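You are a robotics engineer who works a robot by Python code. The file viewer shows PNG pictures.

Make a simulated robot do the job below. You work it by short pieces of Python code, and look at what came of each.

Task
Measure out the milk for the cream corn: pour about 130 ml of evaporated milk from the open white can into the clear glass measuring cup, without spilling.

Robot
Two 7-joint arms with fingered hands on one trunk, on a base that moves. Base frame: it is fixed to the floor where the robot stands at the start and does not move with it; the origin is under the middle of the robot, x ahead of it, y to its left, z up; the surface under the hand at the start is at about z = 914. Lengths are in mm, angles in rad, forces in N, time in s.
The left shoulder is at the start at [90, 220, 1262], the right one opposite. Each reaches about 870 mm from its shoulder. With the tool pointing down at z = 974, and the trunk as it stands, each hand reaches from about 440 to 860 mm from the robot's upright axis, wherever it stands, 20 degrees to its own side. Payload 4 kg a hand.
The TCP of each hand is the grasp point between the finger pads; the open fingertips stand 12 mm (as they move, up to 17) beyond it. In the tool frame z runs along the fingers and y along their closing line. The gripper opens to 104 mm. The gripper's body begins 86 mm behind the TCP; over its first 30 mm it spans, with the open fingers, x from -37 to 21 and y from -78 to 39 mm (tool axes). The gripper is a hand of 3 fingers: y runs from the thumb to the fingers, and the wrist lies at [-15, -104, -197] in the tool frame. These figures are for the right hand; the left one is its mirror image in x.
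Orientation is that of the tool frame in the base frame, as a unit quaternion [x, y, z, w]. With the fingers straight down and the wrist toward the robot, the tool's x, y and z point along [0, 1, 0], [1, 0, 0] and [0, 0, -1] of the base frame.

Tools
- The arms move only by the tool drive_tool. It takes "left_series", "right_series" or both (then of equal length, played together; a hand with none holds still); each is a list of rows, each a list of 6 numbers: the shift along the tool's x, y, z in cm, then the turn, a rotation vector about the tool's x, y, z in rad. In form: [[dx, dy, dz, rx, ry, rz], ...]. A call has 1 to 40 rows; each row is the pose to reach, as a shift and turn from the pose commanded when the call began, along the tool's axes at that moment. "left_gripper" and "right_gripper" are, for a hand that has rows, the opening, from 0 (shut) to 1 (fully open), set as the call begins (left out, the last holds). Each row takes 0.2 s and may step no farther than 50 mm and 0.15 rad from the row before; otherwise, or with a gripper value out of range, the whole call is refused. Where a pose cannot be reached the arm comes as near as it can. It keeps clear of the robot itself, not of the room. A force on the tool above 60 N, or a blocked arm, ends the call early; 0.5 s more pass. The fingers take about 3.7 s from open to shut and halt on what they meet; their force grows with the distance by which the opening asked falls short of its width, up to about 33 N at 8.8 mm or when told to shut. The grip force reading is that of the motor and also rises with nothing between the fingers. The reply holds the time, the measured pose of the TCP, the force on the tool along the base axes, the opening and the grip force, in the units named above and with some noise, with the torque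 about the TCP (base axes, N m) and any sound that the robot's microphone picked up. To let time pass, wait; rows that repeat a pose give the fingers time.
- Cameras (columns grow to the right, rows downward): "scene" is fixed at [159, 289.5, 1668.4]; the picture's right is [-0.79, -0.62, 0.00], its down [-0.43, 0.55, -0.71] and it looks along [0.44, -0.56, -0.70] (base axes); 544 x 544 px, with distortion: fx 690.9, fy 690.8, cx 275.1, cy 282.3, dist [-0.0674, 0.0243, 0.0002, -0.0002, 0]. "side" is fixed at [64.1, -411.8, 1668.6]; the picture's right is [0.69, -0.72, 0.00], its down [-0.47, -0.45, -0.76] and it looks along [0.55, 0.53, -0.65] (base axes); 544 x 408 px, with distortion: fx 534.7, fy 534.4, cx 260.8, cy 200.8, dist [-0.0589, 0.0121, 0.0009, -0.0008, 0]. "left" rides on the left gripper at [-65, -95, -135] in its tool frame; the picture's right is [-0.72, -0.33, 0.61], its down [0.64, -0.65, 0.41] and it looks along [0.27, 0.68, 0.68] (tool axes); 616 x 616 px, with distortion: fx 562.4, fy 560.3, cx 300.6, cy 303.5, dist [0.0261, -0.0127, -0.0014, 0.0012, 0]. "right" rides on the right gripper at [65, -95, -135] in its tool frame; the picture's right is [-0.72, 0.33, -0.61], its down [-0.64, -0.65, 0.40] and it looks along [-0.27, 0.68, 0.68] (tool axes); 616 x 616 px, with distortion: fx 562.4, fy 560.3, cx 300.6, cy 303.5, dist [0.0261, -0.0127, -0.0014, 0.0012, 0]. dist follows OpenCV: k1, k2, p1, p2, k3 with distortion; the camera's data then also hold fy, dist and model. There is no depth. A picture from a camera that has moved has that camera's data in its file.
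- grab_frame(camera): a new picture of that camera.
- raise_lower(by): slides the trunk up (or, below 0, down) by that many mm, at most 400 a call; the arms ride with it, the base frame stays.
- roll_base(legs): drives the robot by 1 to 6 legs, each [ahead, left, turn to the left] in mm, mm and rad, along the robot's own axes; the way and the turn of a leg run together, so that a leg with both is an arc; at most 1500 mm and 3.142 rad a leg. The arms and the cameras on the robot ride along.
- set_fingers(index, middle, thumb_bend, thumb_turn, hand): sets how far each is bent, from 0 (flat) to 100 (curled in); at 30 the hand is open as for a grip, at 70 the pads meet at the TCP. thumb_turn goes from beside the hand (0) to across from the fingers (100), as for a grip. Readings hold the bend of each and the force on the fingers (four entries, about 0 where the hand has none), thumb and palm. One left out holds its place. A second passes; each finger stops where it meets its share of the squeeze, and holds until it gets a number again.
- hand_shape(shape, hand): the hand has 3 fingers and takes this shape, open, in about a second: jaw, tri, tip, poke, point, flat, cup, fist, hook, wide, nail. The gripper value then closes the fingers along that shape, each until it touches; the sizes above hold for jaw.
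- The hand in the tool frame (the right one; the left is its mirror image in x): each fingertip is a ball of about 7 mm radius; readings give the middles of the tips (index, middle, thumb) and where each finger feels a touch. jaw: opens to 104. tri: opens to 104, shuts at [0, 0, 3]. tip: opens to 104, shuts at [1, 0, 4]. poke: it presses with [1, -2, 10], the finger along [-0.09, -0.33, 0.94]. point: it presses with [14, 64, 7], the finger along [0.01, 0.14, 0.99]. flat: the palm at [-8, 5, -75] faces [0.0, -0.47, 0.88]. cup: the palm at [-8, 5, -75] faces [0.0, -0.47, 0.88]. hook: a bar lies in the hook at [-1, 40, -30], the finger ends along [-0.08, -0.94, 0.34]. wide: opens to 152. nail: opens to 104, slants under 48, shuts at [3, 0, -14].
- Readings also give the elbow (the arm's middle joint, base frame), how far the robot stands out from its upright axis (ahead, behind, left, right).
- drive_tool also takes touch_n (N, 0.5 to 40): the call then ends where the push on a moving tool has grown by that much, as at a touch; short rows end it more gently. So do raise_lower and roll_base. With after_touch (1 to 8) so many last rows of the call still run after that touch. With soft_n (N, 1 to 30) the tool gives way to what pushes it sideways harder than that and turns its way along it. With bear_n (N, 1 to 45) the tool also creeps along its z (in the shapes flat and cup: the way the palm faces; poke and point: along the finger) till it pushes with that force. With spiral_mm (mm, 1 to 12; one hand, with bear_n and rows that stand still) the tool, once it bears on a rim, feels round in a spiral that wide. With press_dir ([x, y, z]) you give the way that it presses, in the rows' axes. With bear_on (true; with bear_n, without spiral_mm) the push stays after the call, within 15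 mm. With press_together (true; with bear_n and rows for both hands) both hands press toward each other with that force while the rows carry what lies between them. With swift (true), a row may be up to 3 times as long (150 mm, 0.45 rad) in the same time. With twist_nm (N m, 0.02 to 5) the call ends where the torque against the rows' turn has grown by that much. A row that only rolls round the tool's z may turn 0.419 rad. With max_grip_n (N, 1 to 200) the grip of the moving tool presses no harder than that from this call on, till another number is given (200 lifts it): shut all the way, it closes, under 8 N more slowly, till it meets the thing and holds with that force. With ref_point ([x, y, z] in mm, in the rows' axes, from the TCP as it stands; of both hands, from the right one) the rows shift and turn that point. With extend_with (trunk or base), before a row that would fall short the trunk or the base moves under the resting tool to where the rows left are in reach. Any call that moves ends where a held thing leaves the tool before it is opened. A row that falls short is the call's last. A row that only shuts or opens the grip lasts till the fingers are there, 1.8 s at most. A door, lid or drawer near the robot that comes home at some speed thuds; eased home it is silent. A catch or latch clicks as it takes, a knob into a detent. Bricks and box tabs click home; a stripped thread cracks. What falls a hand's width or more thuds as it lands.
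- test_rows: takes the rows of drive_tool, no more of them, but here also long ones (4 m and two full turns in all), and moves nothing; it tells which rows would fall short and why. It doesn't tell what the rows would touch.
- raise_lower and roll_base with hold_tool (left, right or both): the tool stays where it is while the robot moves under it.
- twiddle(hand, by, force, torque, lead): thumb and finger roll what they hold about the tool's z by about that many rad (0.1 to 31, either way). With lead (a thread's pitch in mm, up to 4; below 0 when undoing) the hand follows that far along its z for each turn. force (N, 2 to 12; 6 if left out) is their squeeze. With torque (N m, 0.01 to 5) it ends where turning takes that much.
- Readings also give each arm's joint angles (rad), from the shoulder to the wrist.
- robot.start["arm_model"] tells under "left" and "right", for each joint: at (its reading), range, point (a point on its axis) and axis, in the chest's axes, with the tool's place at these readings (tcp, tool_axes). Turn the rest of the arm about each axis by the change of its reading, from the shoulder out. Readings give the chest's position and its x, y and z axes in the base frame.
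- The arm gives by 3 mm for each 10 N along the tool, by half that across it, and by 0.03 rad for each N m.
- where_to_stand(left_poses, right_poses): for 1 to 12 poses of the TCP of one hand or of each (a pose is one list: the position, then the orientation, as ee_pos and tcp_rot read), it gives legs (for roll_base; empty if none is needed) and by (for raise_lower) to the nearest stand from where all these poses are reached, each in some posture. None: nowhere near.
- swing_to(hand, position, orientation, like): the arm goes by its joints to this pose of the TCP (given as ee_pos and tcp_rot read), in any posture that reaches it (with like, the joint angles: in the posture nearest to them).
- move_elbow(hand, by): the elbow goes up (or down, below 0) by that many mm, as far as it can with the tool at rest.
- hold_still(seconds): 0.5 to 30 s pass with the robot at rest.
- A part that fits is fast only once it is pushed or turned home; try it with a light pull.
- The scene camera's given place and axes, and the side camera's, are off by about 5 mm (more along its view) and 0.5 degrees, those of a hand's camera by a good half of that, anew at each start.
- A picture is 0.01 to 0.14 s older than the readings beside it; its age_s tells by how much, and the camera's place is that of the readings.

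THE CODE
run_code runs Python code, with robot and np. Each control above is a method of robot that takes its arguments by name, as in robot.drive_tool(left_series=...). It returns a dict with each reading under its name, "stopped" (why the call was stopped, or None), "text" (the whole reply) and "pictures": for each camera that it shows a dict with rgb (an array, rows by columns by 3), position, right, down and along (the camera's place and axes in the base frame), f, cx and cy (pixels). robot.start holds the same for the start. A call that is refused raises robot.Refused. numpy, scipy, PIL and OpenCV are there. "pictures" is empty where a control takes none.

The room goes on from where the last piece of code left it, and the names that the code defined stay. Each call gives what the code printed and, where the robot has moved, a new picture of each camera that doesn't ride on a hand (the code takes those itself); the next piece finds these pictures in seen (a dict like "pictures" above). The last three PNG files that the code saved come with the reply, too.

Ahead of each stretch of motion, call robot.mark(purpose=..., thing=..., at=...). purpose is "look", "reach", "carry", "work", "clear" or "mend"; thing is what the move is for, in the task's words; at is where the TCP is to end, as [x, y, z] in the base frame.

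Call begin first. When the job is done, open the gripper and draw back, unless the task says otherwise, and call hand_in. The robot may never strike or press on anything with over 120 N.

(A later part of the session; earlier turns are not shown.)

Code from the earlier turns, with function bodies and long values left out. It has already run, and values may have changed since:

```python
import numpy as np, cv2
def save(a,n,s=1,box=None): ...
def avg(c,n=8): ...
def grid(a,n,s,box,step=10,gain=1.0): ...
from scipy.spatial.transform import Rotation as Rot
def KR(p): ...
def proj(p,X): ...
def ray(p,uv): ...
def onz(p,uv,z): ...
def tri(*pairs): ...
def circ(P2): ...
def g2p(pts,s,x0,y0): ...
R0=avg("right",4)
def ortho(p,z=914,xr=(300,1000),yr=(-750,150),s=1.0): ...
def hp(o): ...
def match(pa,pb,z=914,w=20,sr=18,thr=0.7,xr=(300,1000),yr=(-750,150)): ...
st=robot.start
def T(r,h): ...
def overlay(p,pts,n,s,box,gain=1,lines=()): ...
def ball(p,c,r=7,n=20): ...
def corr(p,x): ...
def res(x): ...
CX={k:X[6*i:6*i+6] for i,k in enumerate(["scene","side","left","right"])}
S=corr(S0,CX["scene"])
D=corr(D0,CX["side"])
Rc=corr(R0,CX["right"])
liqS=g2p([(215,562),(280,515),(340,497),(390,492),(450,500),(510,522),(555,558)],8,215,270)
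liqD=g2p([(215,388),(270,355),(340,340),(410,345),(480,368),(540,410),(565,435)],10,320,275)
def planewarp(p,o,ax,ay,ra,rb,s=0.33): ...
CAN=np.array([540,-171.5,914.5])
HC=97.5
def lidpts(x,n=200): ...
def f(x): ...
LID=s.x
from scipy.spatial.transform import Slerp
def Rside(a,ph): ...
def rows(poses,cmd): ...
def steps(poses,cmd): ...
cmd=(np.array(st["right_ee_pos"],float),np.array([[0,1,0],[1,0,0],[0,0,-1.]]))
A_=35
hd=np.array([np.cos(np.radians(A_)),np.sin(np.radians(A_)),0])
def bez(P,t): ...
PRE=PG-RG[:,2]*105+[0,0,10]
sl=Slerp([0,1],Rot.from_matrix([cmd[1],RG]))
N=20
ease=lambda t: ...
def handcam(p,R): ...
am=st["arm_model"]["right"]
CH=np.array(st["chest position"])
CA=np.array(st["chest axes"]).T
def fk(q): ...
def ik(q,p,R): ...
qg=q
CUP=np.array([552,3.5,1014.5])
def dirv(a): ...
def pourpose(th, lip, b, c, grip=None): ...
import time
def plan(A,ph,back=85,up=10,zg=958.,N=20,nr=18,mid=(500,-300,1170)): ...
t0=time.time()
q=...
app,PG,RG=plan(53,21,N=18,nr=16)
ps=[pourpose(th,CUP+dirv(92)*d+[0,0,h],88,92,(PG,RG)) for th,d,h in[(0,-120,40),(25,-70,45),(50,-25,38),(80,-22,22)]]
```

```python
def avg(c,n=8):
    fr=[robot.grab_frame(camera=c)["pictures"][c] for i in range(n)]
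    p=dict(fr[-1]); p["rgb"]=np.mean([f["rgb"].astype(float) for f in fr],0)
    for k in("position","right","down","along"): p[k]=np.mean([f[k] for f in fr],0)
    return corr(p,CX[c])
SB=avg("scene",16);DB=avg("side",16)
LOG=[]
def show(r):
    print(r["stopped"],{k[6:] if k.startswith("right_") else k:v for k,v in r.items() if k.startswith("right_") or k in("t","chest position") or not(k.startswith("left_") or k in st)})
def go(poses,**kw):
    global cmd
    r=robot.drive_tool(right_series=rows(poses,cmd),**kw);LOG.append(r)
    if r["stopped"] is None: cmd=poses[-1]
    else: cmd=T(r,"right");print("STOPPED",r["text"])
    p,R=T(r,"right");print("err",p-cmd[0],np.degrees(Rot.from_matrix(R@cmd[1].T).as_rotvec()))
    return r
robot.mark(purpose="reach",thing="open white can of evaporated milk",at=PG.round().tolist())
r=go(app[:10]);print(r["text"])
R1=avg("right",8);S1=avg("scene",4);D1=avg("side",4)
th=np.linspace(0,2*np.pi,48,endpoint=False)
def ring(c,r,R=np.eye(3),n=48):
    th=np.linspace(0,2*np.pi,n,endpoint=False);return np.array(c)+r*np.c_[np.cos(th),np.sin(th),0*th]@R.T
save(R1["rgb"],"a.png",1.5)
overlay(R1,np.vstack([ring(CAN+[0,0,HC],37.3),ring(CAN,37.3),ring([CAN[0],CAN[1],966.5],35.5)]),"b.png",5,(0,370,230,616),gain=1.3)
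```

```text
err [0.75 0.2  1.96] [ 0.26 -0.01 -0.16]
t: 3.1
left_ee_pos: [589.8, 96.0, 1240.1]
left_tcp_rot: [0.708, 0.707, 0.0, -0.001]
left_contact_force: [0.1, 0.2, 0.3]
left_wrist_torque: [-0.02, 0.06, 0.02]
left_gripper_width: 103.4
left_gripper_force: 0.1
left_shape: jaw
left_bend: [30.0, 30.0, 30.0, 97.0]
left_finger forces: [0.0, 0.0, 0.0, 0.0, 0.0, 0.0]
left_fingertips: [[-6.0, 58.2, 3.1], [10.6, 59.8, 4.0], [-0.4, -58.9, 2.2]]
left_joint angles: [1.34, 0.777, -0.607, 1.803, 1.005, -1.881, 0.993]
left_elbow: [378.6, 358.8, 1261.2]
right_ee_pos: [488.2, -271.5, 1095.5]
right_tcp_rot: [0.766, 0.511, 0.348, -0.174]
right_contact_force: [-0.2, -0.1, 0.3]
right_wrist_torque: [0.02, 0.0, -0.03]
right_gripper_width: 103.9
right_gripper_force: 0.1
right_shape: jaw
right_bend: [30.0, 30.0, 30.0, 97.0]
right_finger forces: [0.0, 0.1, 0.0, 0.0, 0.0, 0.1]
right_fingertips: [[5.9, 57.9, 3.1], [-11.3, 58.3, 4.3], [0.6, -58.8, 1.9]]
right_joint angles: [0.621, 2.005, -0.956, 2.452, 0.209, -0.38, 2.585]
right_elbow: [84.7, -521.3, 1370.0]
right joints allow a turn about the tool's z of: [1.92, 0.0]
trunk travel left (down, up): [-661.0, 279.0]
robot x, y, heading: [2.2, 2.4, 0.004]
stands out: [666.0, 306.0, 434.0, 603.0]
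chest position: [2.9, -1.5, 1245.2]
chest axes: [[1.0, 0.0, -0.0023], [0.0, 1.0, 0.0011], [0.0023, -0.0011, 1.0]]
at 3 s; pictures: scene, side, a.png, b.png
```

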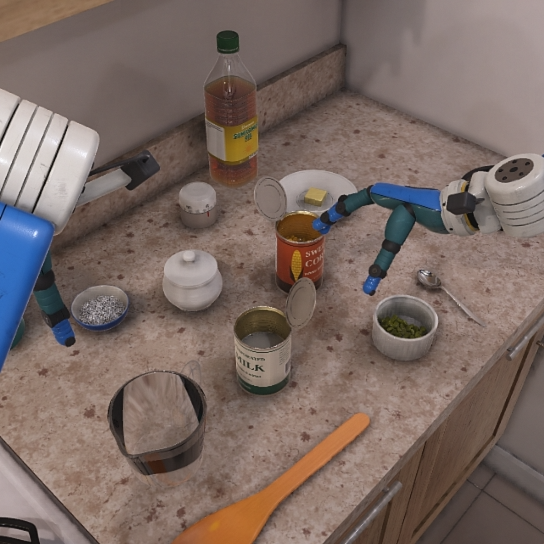

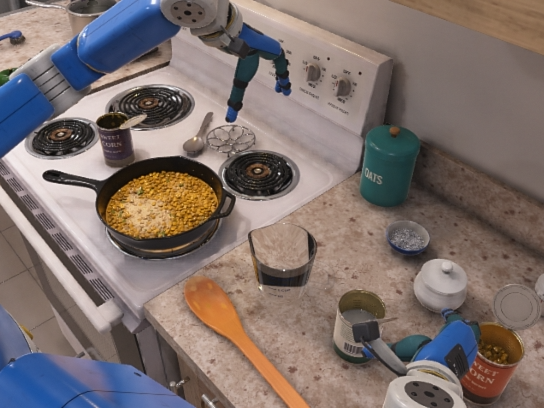

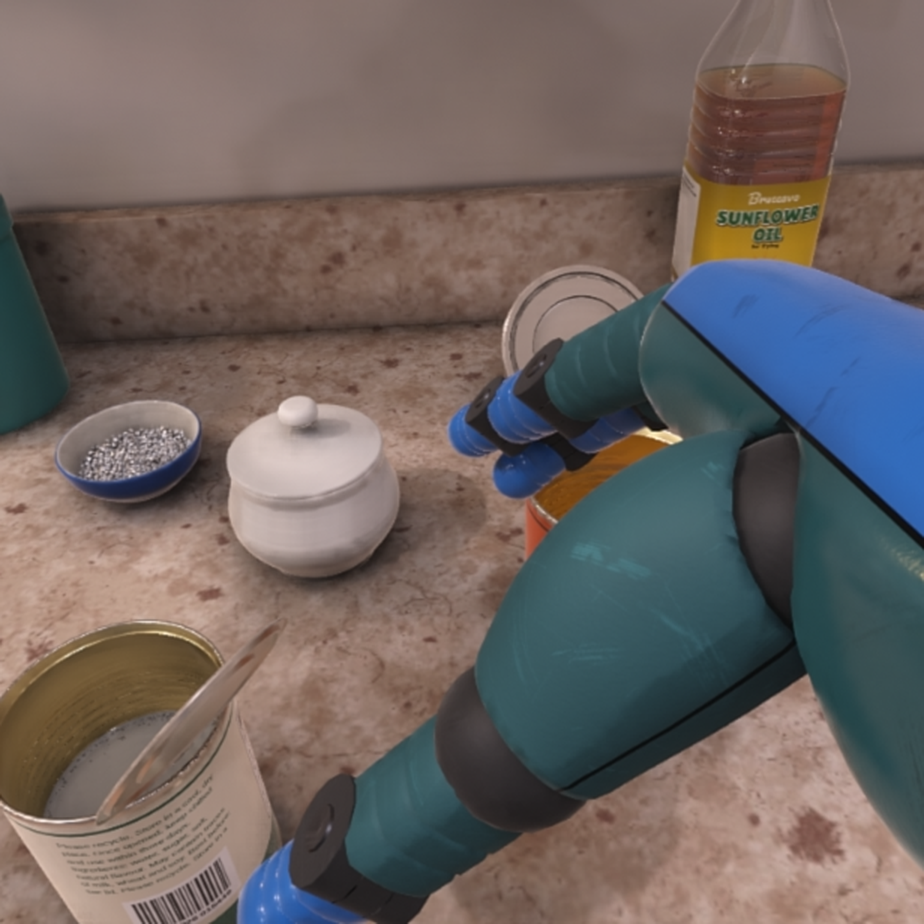

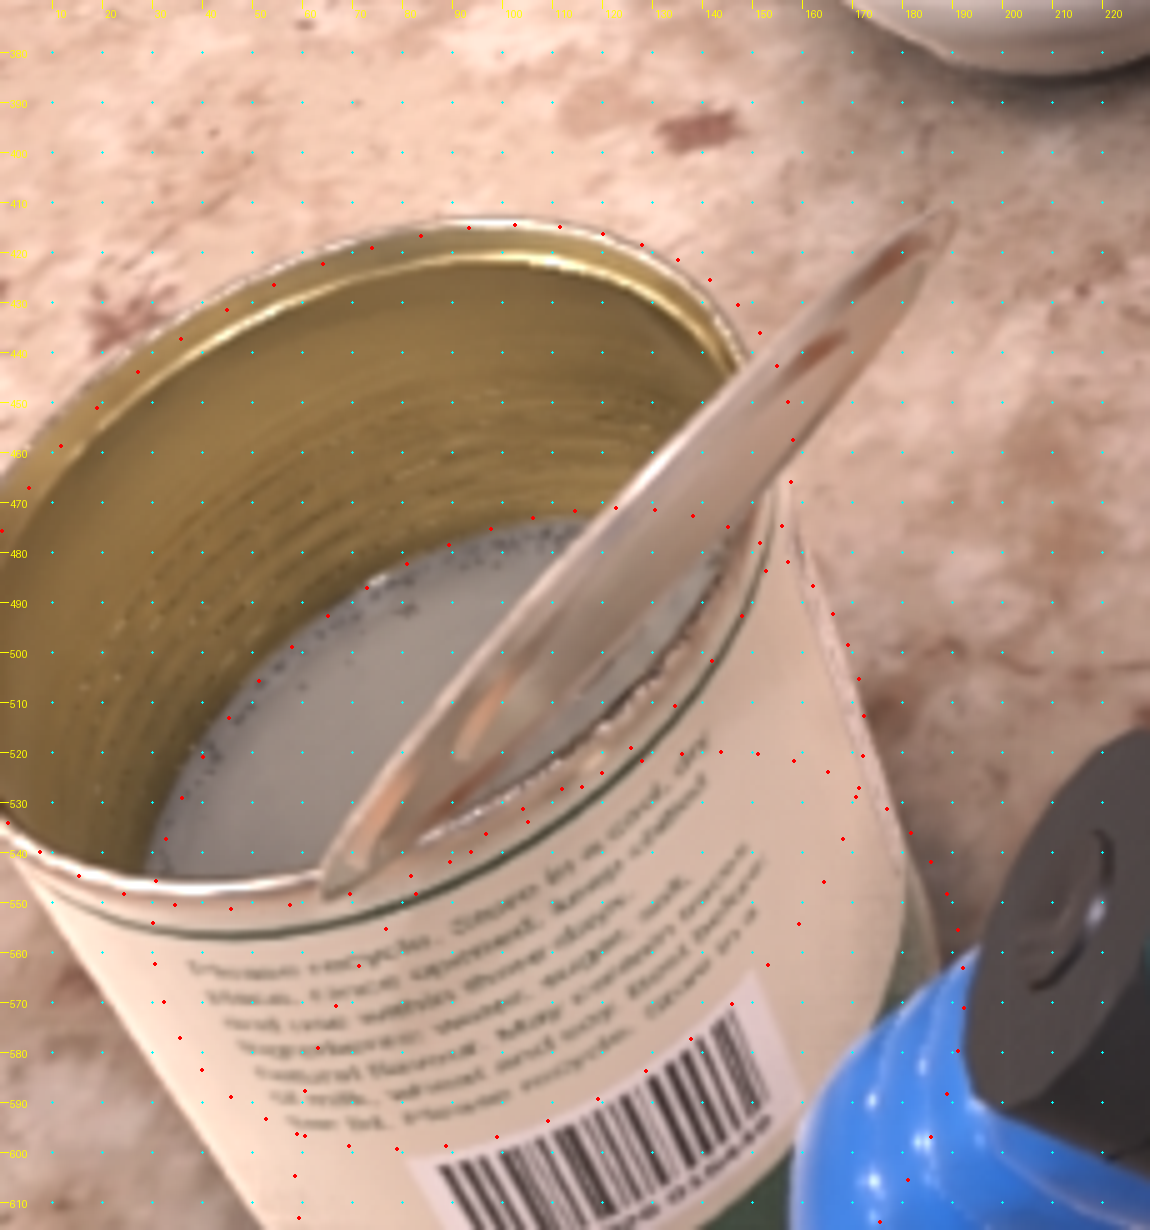

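```python
rimR=g2p([(0,487),(60,412),(140,345),(240,286),(350,241),(480,220),(590,230),(680,274),(745,360),(742,530),(700,625),(640,700),(560,764),(430,836),(310,878),(200,888),(100,877),(0,826)],5,0,370)
liqR=g2p([(146,868),(157,805),(188,745),(240,682),(300,628),(375,578),(450,545),(520,527),(580,520)],5,0,370)
for z in[1010,1011,1012,1013]: print(z,circ(onz(R1,rimR,z)))
for z in[962,964,966,968,970]: print(z,circ(onz(R1,liqR,z)))
# silhouette lines of the body
for pts in([(15,868),(265,1228)],[(785,480),(930,915)]):
    d=ray(R1,g2p(pts,5,0,370))
    for v in d:
        n=np.array([-v[1],v[0]])/np.hypot(v[0],v[1]);print("sil",n@(np.array([540,-170.3])-R1["position"][:2]))
for nm,p in(("S",SB),("D",DB),("R",Rc)):
    m=match(p,R1)
    if m: d=np.array([i[3] for i in m]);print(nm,len(m),np.median(d,0),d.std(0))
for nm,p,pts,c in(("S",S,liqS,(540,-172.6)),("D",D,liqD,(539.3,-170.8)),("R",R1,liqR,circ(onz(R1,rimR,1012))[:2])):
    print(nm,[(z,np.linalg.norm(onz(p,pts,z)[:,:2]-c,axis=1).mean().round(2),np.linalg.norm(onz(p,pts,z)[:,:2]-c,axis=1).std().round(2)) for z in(962,963,964,965,966,967)])
```

```text
1010 [ 543.18 -167.71   37.28    0.22]
1011 [ 542.38 -168.18   37.11    0.22]
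1012 [ 541.58 -168.66   36.94    0.22]
1013 [ 540.78 -169.13   36.77    0.22]
962 [ 543.86 -165.62   33.87    0.28]
964 [ 542.55 -166.41   33.62    0.27]
966 [ 541.23 -167.2    33.37    0.27]
968 [ 539.91 -167.99   33.12    0.27]
970 [ 538.59 -168.78   32.86    0.27]
sil -37.7161739289998
sil -37.48584320701371
sil 35.729376107949015
sil 35.863848960726266
S 29 [1.54 3.34 0.  ] [0.31 0.3  0.  ]
D 26 [1.36 2.67 0.  ] [0.34 0.32 0.  ]
R 25 [1.63 2.85 0.  ] [0.15 0.3  0.  ]
S [(962, np.float64(36.6), np.float64(0.44)), (963, np.float64(35.84), np.float64(0.32)), (964, np.float64(35.1), np.float64(0.24)), (965, np.float64(34.36), np.float64(0.21)), (966, np.float64(33.63), np.float64(0.29)), (967, np.float64(32.9), np.float64(0.41))]
D [(962, np.float64(37.17), np.float64(0.48)), (963, np.float64(36.5), np.float64(0.37)), (964, np.float64(35.83), np.float64(0.27)), (965, np.float64(35.17), np.float64(0.17)), (966, np.float64(34.51), np.float64(0.14)), (967, np.float64(33.86), np.float64(0.2))]
R [(962, np.float64(37.04), np.float64(0.63)), (963, np.float64(36.28), np.float64(0.62)), (964, np.float64(35.52), np.float64(0.63)), (965, np.float64(34.77), np.float64(0.68)), (966, np.float64(34.03), np.float64(0.75)), (967, np.float64(33.29), np.float64(0.84))]
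at 3 s; pictures: none, as the robot has not moved
```

```python
CAN=np.array([541.0,-169.5,914.5])
app2,PG,RG=plan(53,21,N=18,nr=16)
p0=cmd[0];sl=Slerp([0,1],Rot.from_matrix([cmd[1],RG]))
ctrl=[p0,PG-dirv(53)*112+[0,0,45],PG-RG[:,2]*85,PG]
tt=np.linspace(0,1,400);cur=np.array([bez(ctrl,t) for t in tt]);ss=np.r_[0,np.cumsum(np.linalg.norm(np.diff(cur,axis=0),axis=1))]
N=15;e2=lambda t:0.25*t+0.75*(3*t*t-2*t**3)
ap=[(bez(ctrl,np.interp(e2(i/N)*ss[-1],ss,tt)),sl(ease(min(1,i/8))).as_matrix()) for i in range(1,N+1)]
print(steps(ap,cmd).max(0))
# clearance of a rough hand model to can + lid
hand=[((6,58,3),8),((-11,58,4),8),((10,51,-29),11),((-14,51,-29),11),((14,36,-62),11),((-15,36,-62),11),((12,18,-80),14),((0,-59,2),8),((1,-53,-16),11),((3,-42,-48),12),((5,-28,-72),19),((65,-95,-135),25)]
obs=np.vstack([lidpts(LID)]+[ring(CAN+[0,0,h],37) for h in np.linspace(0,HC,20)])
print([round(min(np.linalg.norm(obs-(p+R@c),axis=1).min()-rr for c,rr in hand)) for p,R in ap])
t=robot.test_rows(right_series=rows(ap,cmd))["text"];print(t)
if t.startswith("every"):
    r=go(ap);show(r)
    R2=avg("right",4);S2=avg("scene",4)
    overlay(R2,np.vstack([ring(CAN+[0,0,HC],36.9),ring(CAN,37.3)]),"a.png",2,(0,0,616,616))
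    grid(S2["rgb"],"b.png",5,(200,250,420,440))
```

```text
[18.11  0.07]
[57, 54, 50, 46, 43, 42, 41, 40, 35, 26, 18, 14, 11, 7, 6]
every row is in reach
right fingertips at the last pose, as now bent (base frame): [[591.0, -195.0, 964.0], [588.0, -200.0, 948.0], [495.0, -127.0, 959.0]]
err [-2.41  1.21  1.5 ] [0.04 0.15 0.1 ]
None {'t': 7.9, 'ee_pos': [540.8, -163.7, 959.5], 'tcp_rot': [0.738, 0.368, 0.506, -0.254], 'contact_force': [-0.4, -0.2, -0.4], 'wrist_torque': [-0.01, 0.0, -0.04], 'gripper_width': 103.9, 'gripper_force': 0.0, 'shape': 'jaw', 'bend': [30.0, 30.0, 30.0, 97.0], 'finger forces': [0.0, 0.0, 0.0, 0.0, 0.0, 0.1], 'fingertips': [[5.9, 57.9, 3.1], [-11.3, 58.3, 4.3], [0.6, -58.8, 1.9]], 'joint angles': [0.012, 0.888, -0.543, 2.154, -0.279, -0.609, 2.431], 'elbow': [100.2, -463.3, 1037.4], "right joints allow a turn about the tool's z of": [2.269, -5.585], 'chest position': [3.2, -1.2, 1246.3]}
at 8 s; pictures: scene, side, a.png, b.png
```

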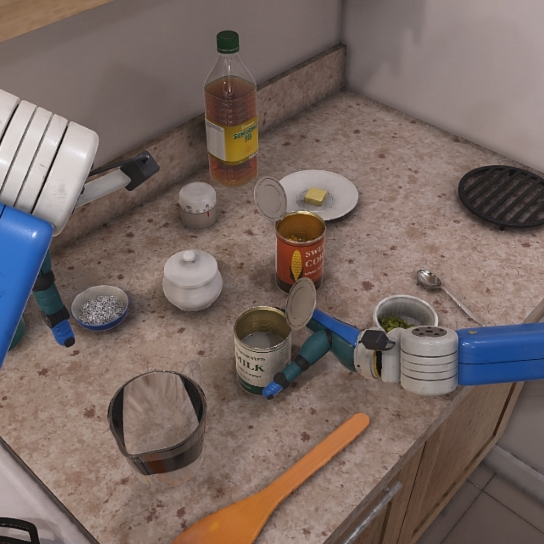

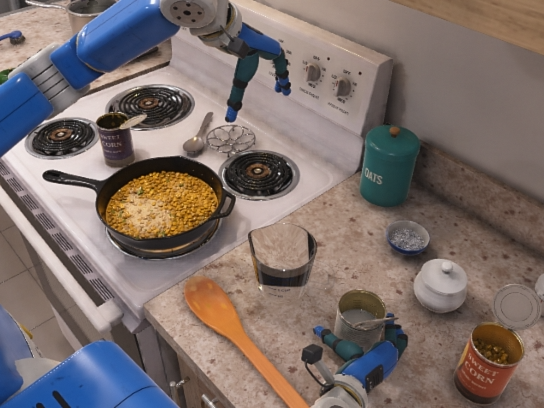

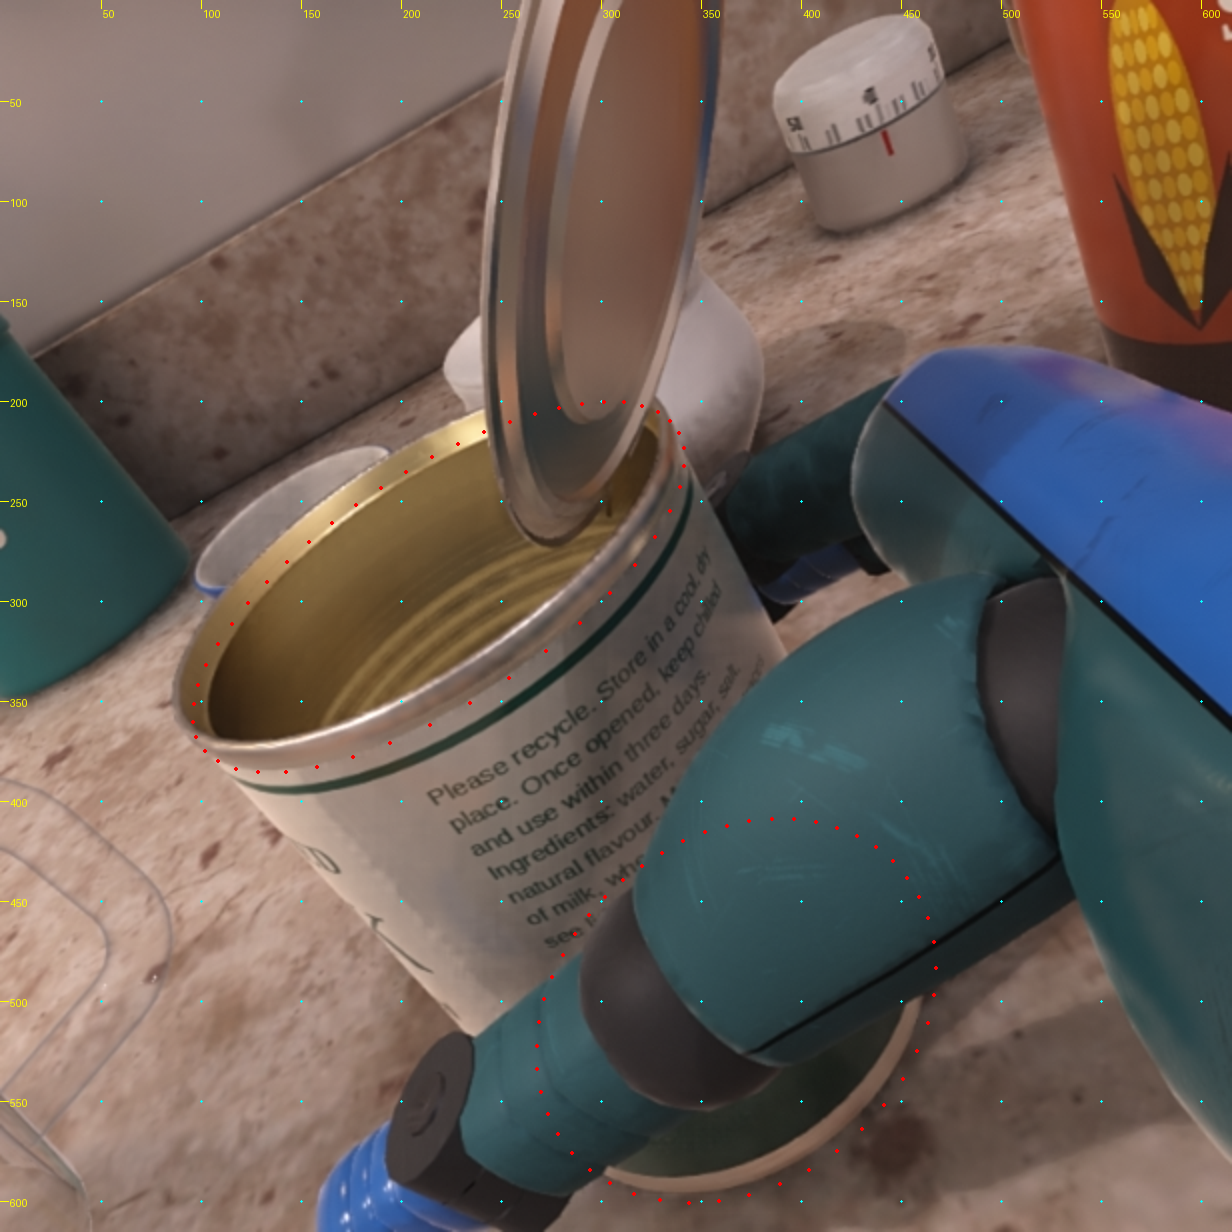

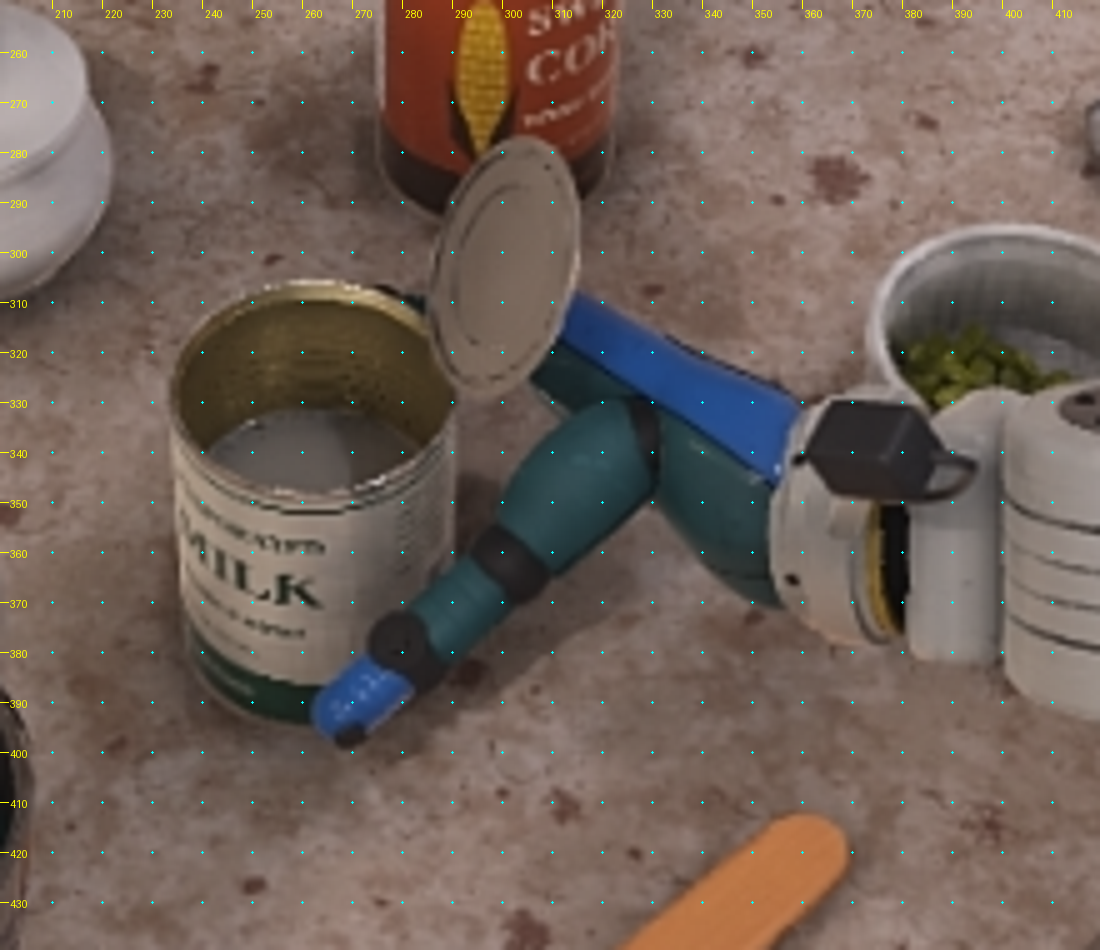

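```python
r=go([cmd]*2,right_gripper=0,max_grip_n=20);print(r["text"][r["text"].find("right_ee"):])
R3=avg("right",4);S3=avg("scene",4);D3=avg("side",4)
overlay(R3,np.vstack([ring(CAN+[0,0,HC],36.9),ring(CAN,37.3)]),"a.png",2,(0,0,616,616))
grid(S3["rgb"],"b.png",5,(200,250,420,440))
grid(D3["rgb"],"c.png",7,(290,270,430,400))
```

```text
err [-2.51  1.11  1.5 ] [-0.09  0.19  0.07]
right_ee_pos: [540.7, -163.8, 959.5]
right_tcp_rot: [0.738, 0.368, 0.505, -0.253]
right_contact_force: [1.4, -0.4, 0.3]
right_mean force: [0.14, 0.14, -0.06]
right_wrist_torque: [0.0, -0.03, 0.04]
right_gripper_width: 61.9
right_gripper_force: 20.7
right_shape: jaw
right_bend: [46.0, 44.0, 48.0, 99.0]
right_finger forces: [13.4, 7.0, 0.1, 0.0, 19.4, 0.0]
right_fingertips: [[6.2, 37.7, 3.8], [-10.7, 40.2, 4.2], [0.9, -37.3, 2.9]]
right_touch: [[6.6, 34.0, 3.1], [-11.1, 35.8, 3.0], [-0.5, -34.0, 0.1]]
right_joint angles: [0.01, 0.89, -0.543, 2.154, -0.279, -0.609, 2.431]
right_elbow: [99.8, -465.1, 1034.0]
right joints allow a turn about the tool's z of: [2.269, -5.585]
trunk travel left (down, up): [-661.0, 279.0]
robot x, y, heading: [2.2, 2.4, 0.004]
stands out: [666.0, 306.0, 435.0, 545.0]
chest position: [3.2, -1.2, 1246.3]
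chest axes: [[1.0, 0.0, -0.0024], [0.0, 1.0, 0.0006], [0.0024, -0.0006, 1.0]]
at 10 s; pictures: scene, side, a.png, b.png, c.png
```

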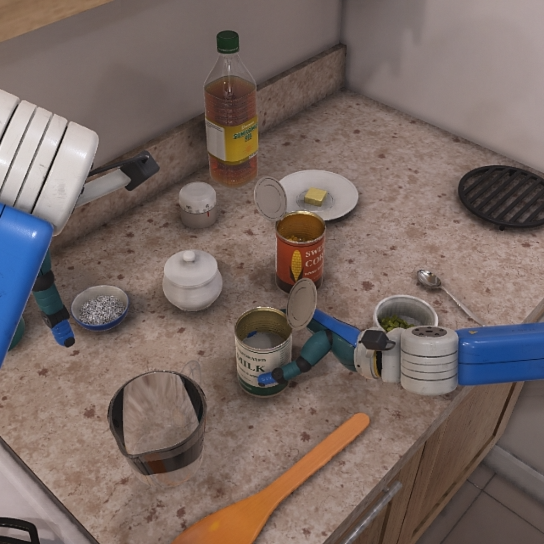

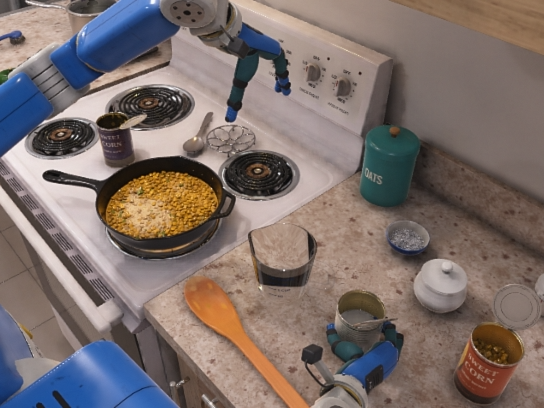

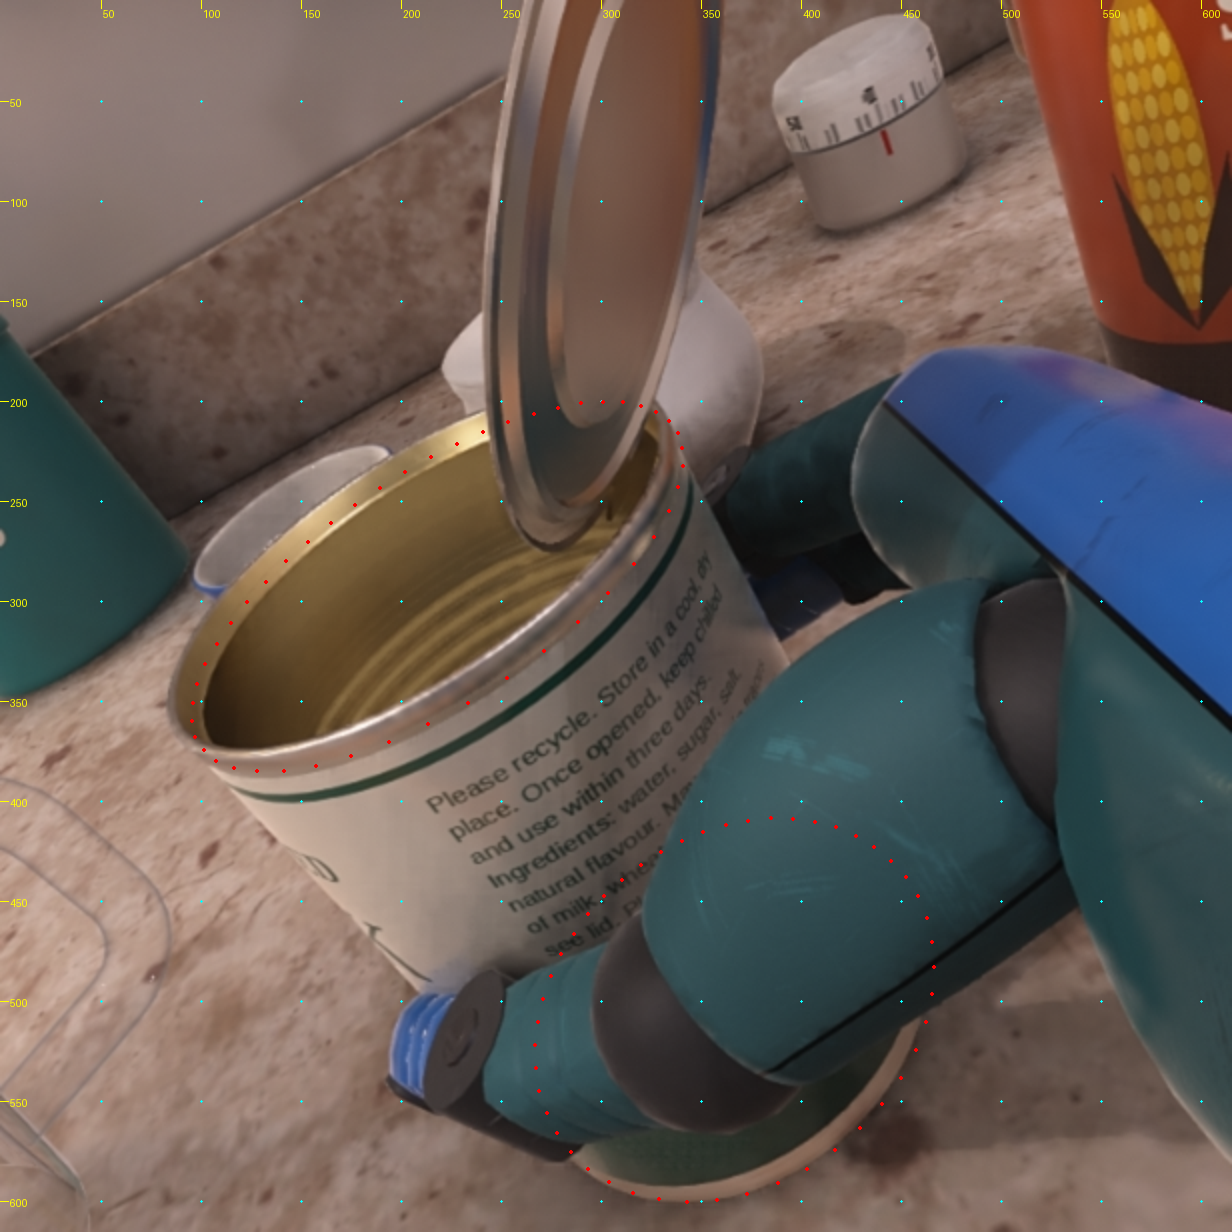

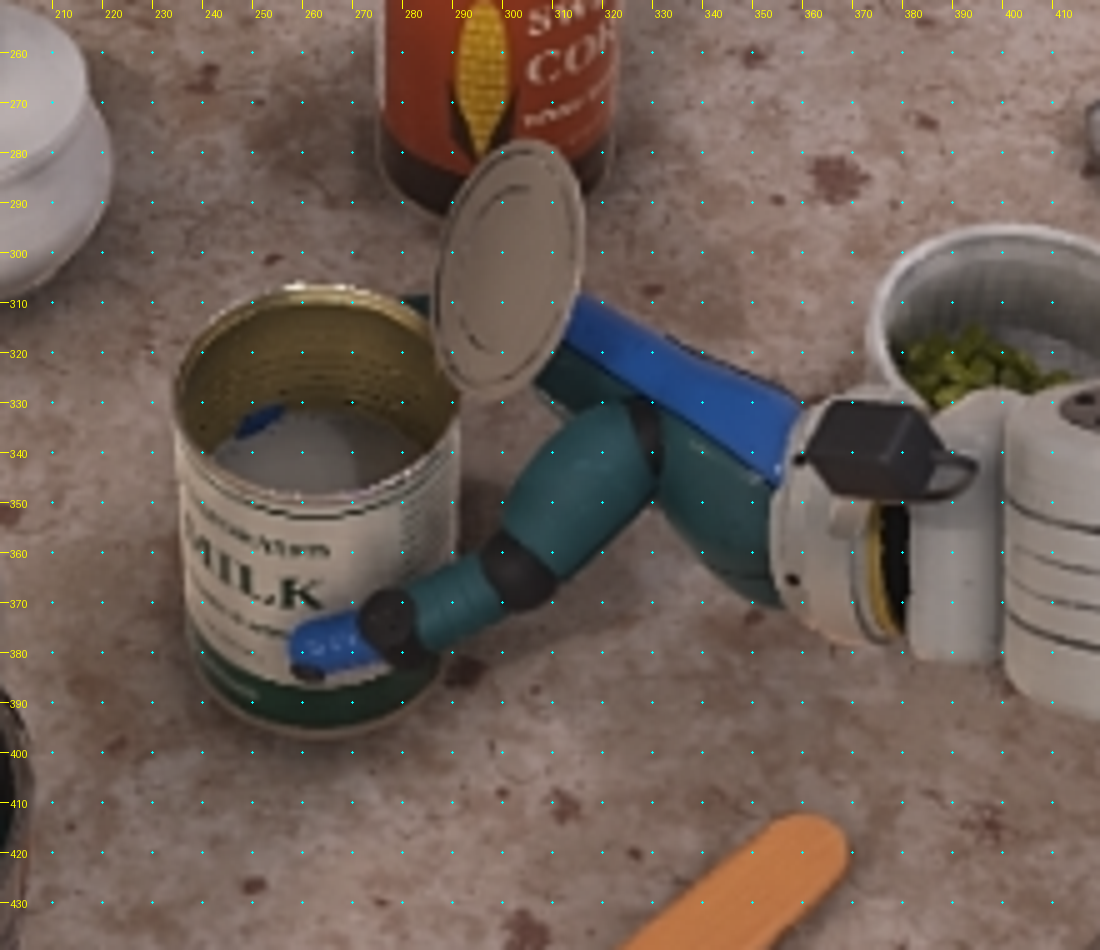

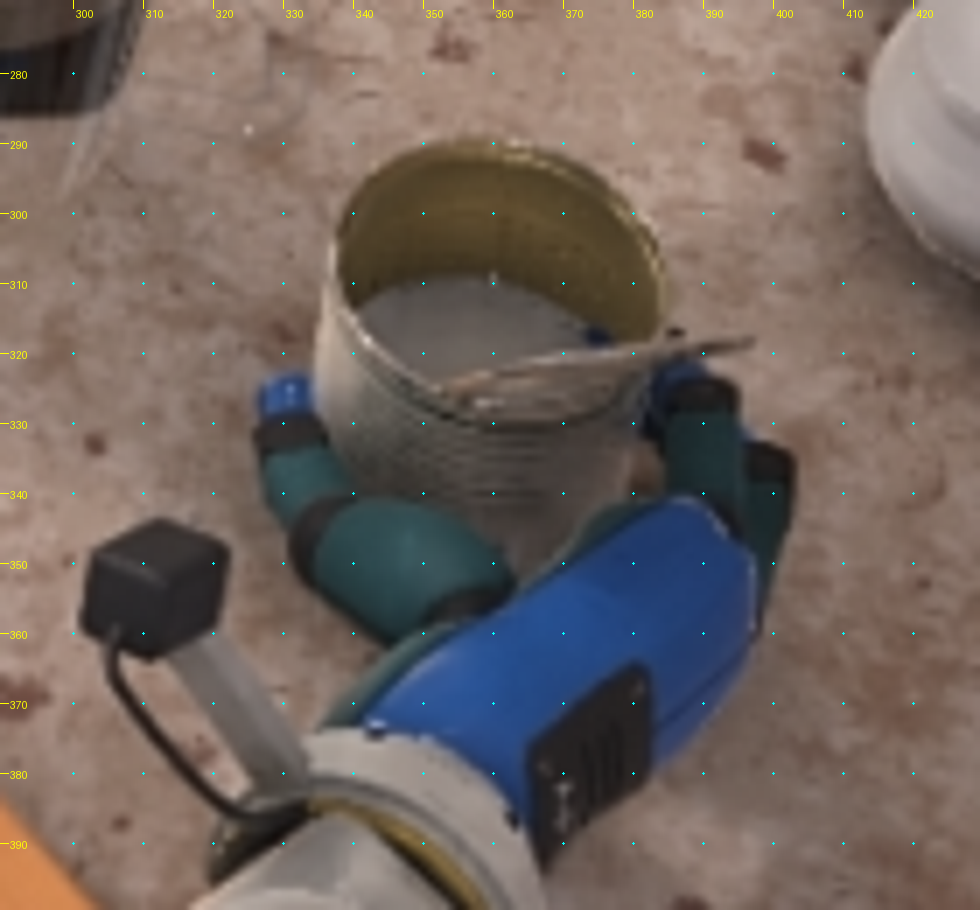

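```python
CUP=np.array([552.5,5,1015.5])
def onplane(p,uv,o,n):
    d=ray(p,uv);t=((o-p["position"])@n)/(d@n);return p["position"]+d*t[:,None]
for hh in(-70,-74,-78):
  print(hh)
  for p,uv in((R3,g2p([(0,775),(100,835),(160,890),(172,940),(150,1010),(80,1100),(35,1150)],2,0,0)),(SB,g2p([(650,175),(690,110),(750,82),(795,120),(805,220)],8,100,350)),(DB,g2p([(820,510),(920,565),(985,650),(970,750),(905,797)],10,235,210))):
    Xp=onplane(p,uv,CUP,dirv(hh+90));print("  ",np.c_[(Xp-CUP)@dirv(hh),Xp[:,2]].round().tolist())
grid(R3["rgb"],"a.png",4,(70,170,400,440),step=20)
grid(R3["rgb"],"b.png",4,(170,420,500,616),step=20,gain=1.6)
a=DB["rgb"];grid((a-90)*2.2+40,"c.png",10,(240,250,345,320))
```

```text
-70
   [[92.0, 1000.0], [96.0, 980.0], [96.0, 963.0], [91.0, 953.0], [80.0, 945.0], [60.0, 940.0], [49.0, 938.0]]
   [[68.0, 1005.0], [83.0, 1003.0], [103.0, 986.0], [117.0, 961.0], [116.0, 935.0]]
   [[63.0, 1004.0], [81.0, 998.0], [94.0, 982.0], [94.0, 956.0], [84.0, 939.0]]
-74
   [[94.0, 1002.0], [98.0, 983.0], [98.0, 967.0], [93.0, 957.0], [81.0, 948.0], [62.0, 942.0], [50.0, 940.0]]
   [[61.0, 1015.0], [74.0, 1016.0], [92.0, 1002.0], [104.0, 980.0], [103.0, 955.0]]
   [[65.0, 1009.0], [83.0, 1004.0], [96.0, 990.0], [96.0, 964.0], [85.0, 946.0]]
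-78
   [[96.0, 1005.0], [99.0, 986.0], [100.0, 971.0], [95.0, 961.0], [83.0, 952.0], [64.0, 945.0], [52.0, 942.0]]
   [[55.0, 1024.0], [67.0, 1026.0], [83.0, 1015.0], [93.0, 995.0], [93.0, 970.0]]
   [[66.0, 1014.0], [85.0, 1011.0], [98.0, 998.0], [98.0, 973.0], [87.0, 954.0]]
at 10 s; pictures: a.png, b.png, c.png
```

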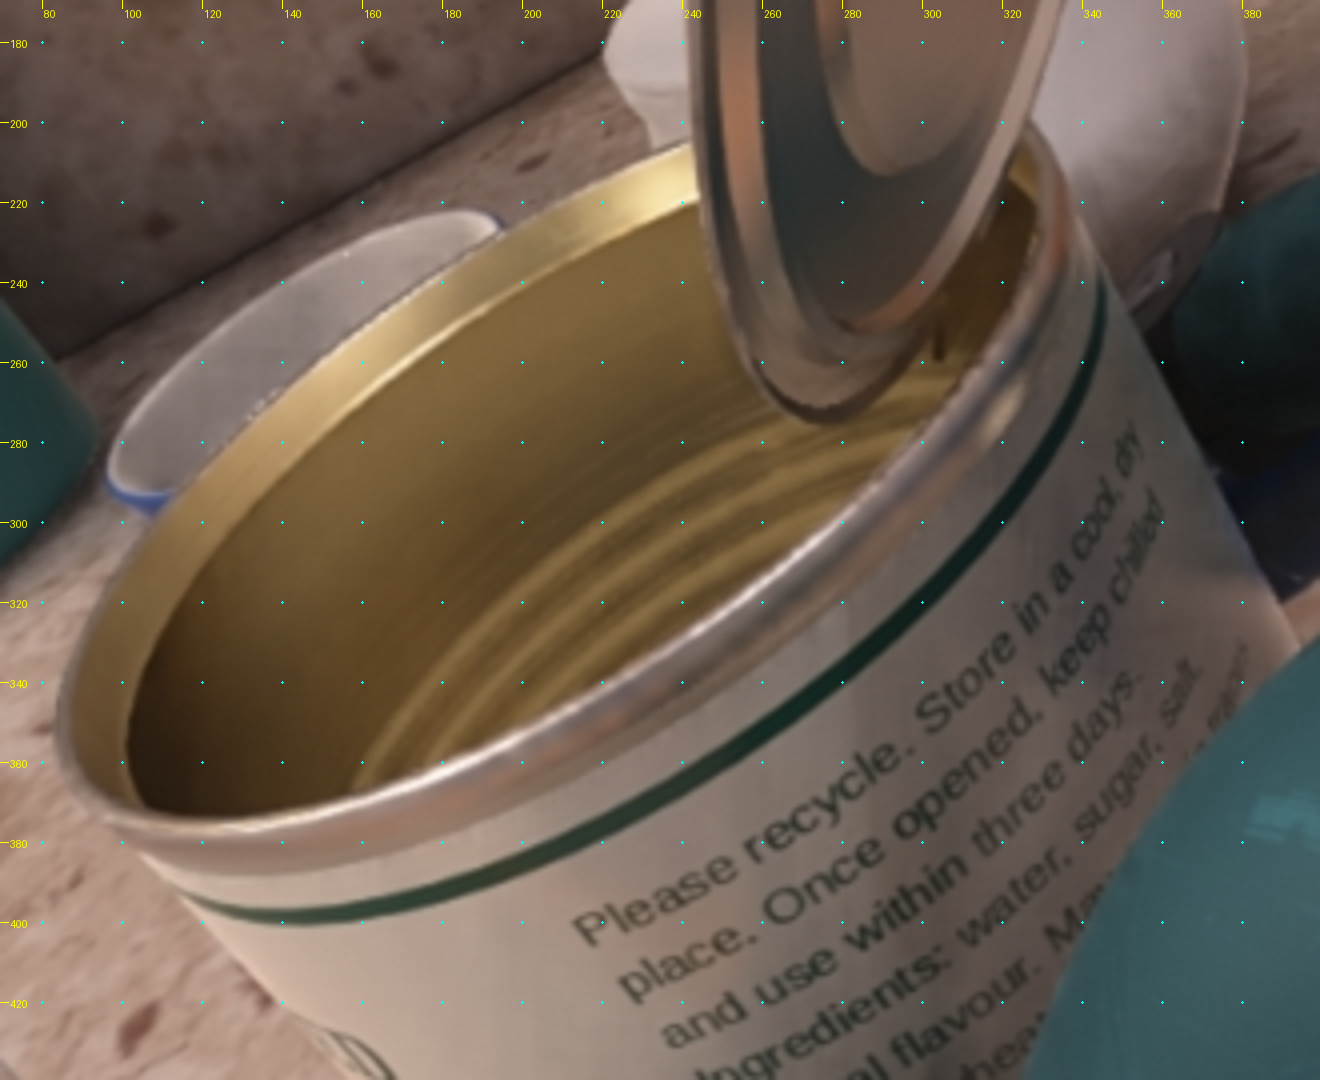

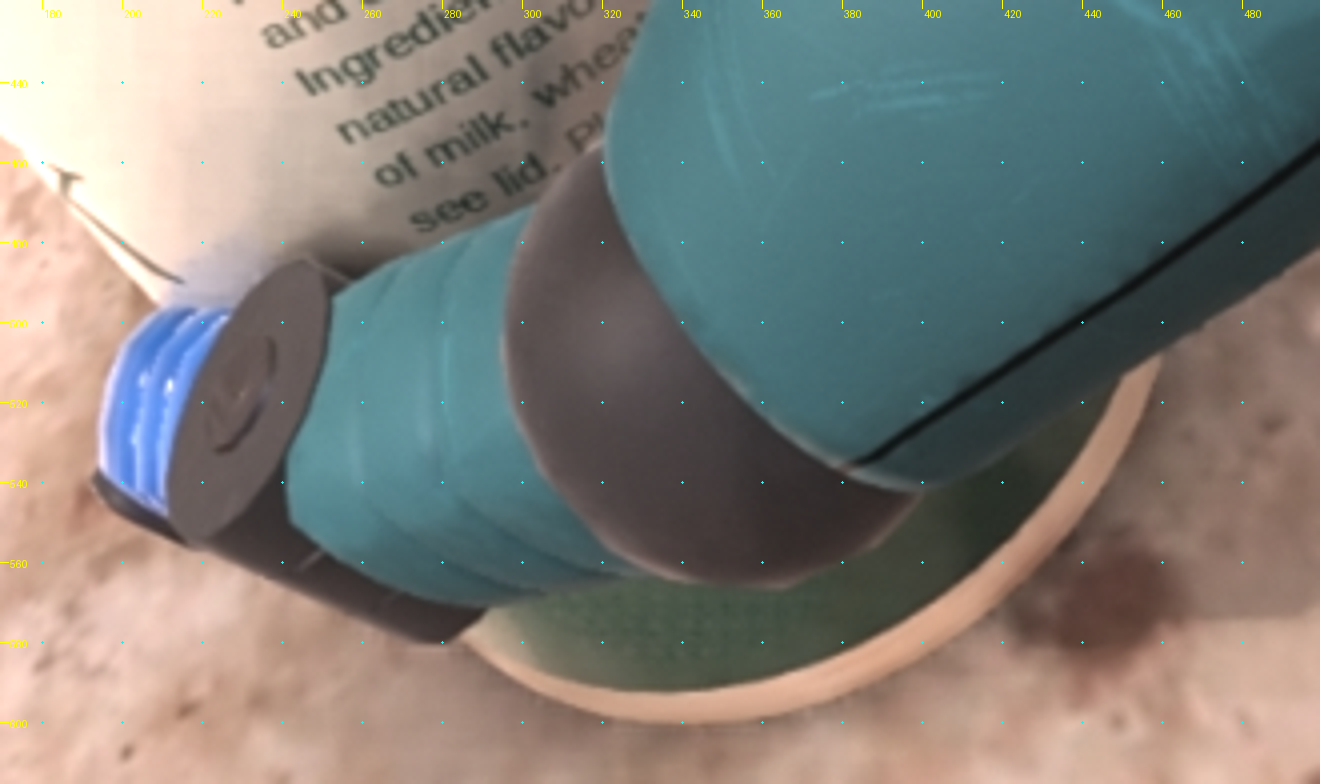

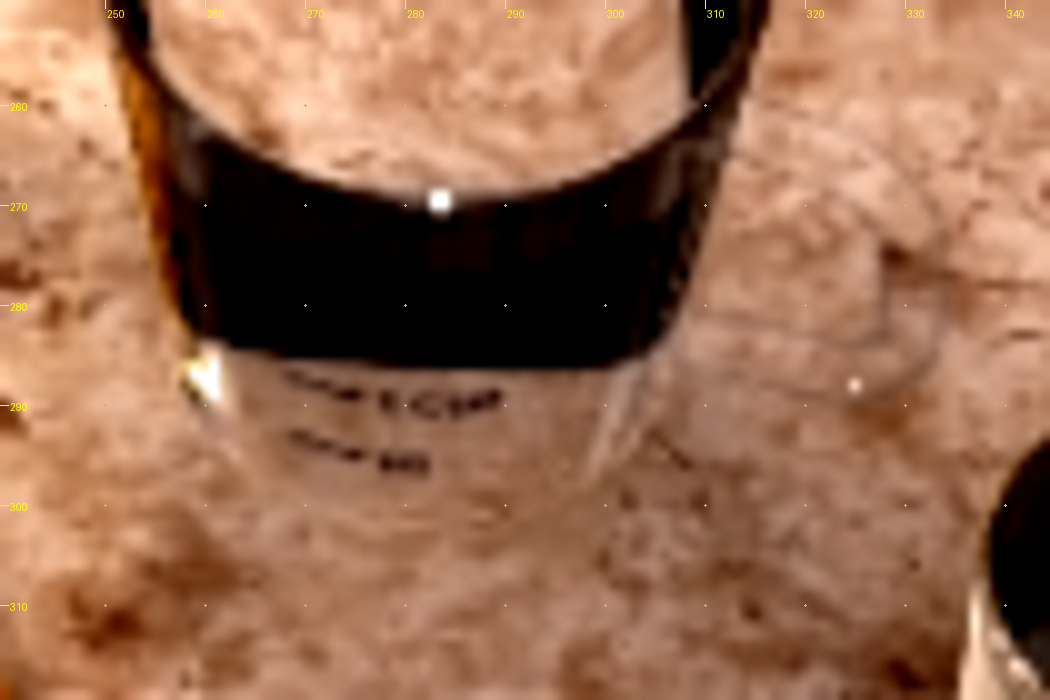

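```python
rim3=g2p([(688,141),(580,187),(480,240),(300,370),(180,495),(90,620),(56,720),(1032,120),(1060,170)],4,70,170)
in3=g2p([(686,201),(560,268),(420,363),(300,467),(200,580),(140,680),(126,750),(145,805)],4,70,170)
near3=g2p([(200,817),(300,802),(450,740),(600,655),(750,560),(880,465),(980,355),(1030,255)],4,70,170)
base3=g2p([(465,637),(560,702),(680,724),(830,696),(980,615),(1090,500),(1160,360)],4,170,420)
for z in(1012,1013,1014,1015):print("rim outer",z,circ(onz(R3,rim3,z)),"near inner",circ(onz(R3,near3,z)))
for z in(1008,1009,1010,1011):print("inner ring",z,circ(onz(R3,in3,z)))
for z in(914.5,916,917.5):print("base",z,circ(onz(R3,base3,z)))
d=ray(R3,g2p([(140,855),(330,1070),(1080,225),(1300,640)],4,70,170));n=np.c_[-d[:,1],d[:,0]]/np.hypot(d[:,0],d[:,1])[:,None]
for rr in(36.3,36.7,37): print("sil",rr,np.linalg.lstsq(n,n@R3["position"][:2]+np.array([-1,-1,1,1])*rr,rcond=None)[:2])
def vol(th,r=36.3,H=94,head=0):
    x=np.linspace(-r,r,2001);t=np.radians(th);h=np.clip(H+head/np.cos(t)-(r-x)*np.tan(t),0,H)
    return (2*np.sqrt(r*r-x*x)*h).sum()*(x[1]-x[0])/1000
V0=np.pi*36.3**2*(94-49)/1000
print("V0",V0,[(t,round(V0-vol(t)),round(V0-vol(t,head=1.5))) for t in(52,54,58,62,66,68,70,72,73,74,75,76,78)])
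# cup wall and marks from the side camera
for nm,p,c,uv in(("D",DB,(553.8,3),[(251,258),(254,270),(257.5,282),(263.5,296),(314,258),(310.5,270),(307,282),(299,298)]),("S",SB,(552.8,3.7),[(205,425),(203,440),(201,455),(198,468)])):
    for v in ray(p,uv):
        t=((np.array(c)-p["position"][:2])@v[:2])/(v[:2]@v[:2]);Xp=p["position"]+t*v;print(nm,round(Xp[2],1),round(np.linalg.norm(Xp[:2]-c),1),end="; ")
print()
for uv in([(268.5,287),(275,289.2)],[(268.7,293),(275.3,295.2)]):
    print([(z,np.linalg.norm(onz(DB,uv,z)[:,:2]-(553.8,3),axis=1).mean().round(1).item()) for z in range(935,980,5)])
```

```text
rim outer 1012 [ 549.73 -167.73   39.48    0.5 ] near inner [ 555.47 -167.3    42.43    0.63]
rim outer 1013 [ 547.26 -168.08   38.81    0.49] near inner [ 552.9  -167.66   41.72    0.62]
rim outer 1014 [ 544.78 -168.43   38.15    0.48] near inner [ 550.33 -168.01   41.01    0.61]
rim outer 1015 [ 542.31 -168.78   37.48    0.47] near inner [ 547.76 -168.37   40.29    0.6 ]
inner ring 1008 [ 546.28 -169.8    38.63    0.35]
inner ring 1009 [ 544.02 -170.1    38.02    0.34]
inner ring 1010 [ 541.76 -170.39   37.41    0.34]
inner ring 1011 [ 539.49 -170.69   36.8     0.33]
base 914.5 [ 541.73 -168.57   37.39    0.1 ]
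base 916 [ 540.41 -168.76   37.03    0.1 ]
base 917.5 [ 539.08 -168.95   36.67    0.1 ]
sil 36.3 (array([ 537.92, -169.03]), array([0.19]))
sil 36.7 (array([ 539.41, -168.82]), array([0.19]))
sil 37 (array([ 540.52, -168.65]), array([0.2]))
V0 186.28403506689304 [(52, -11, -21), (54, 4, -7), (58, 33, 22), (62, 60, 51), (66, 86, 77), (68, 99, 90), (70, 110, 101), (72, 121, 113), (73, 126, 118), (74, 132, 124), (75, 137, 129), (76, 141, 134), (78, 150, 143)]
D 984.7 54.9; D 953.1 50.0; D 920.0 43.9; D 879.4 32.9; D 991.1 54.0; D 959.4 49.9; D 926.2 45.6; D 878.2 33.4; S 971.0 52.4; S 939.2 47.7; S 905.8 42.8; S 875.7 36.7; 
[(935, 33.6), (940, 37.2), (945, 40.8), (950, 44.6), (955, 48.4), (960, 52.3), (965, 56.2), (970, 60.1), (975, 64.1)]
[(935, 45.2), (940, 48.9), (945, 52.7), (950, 56.6), (955, 60.5), (960, 64.4), (965, 68.3), (970, 72.3), (975, 76.2)]
at 10 s; pictures: none, as the robot has not moved
```

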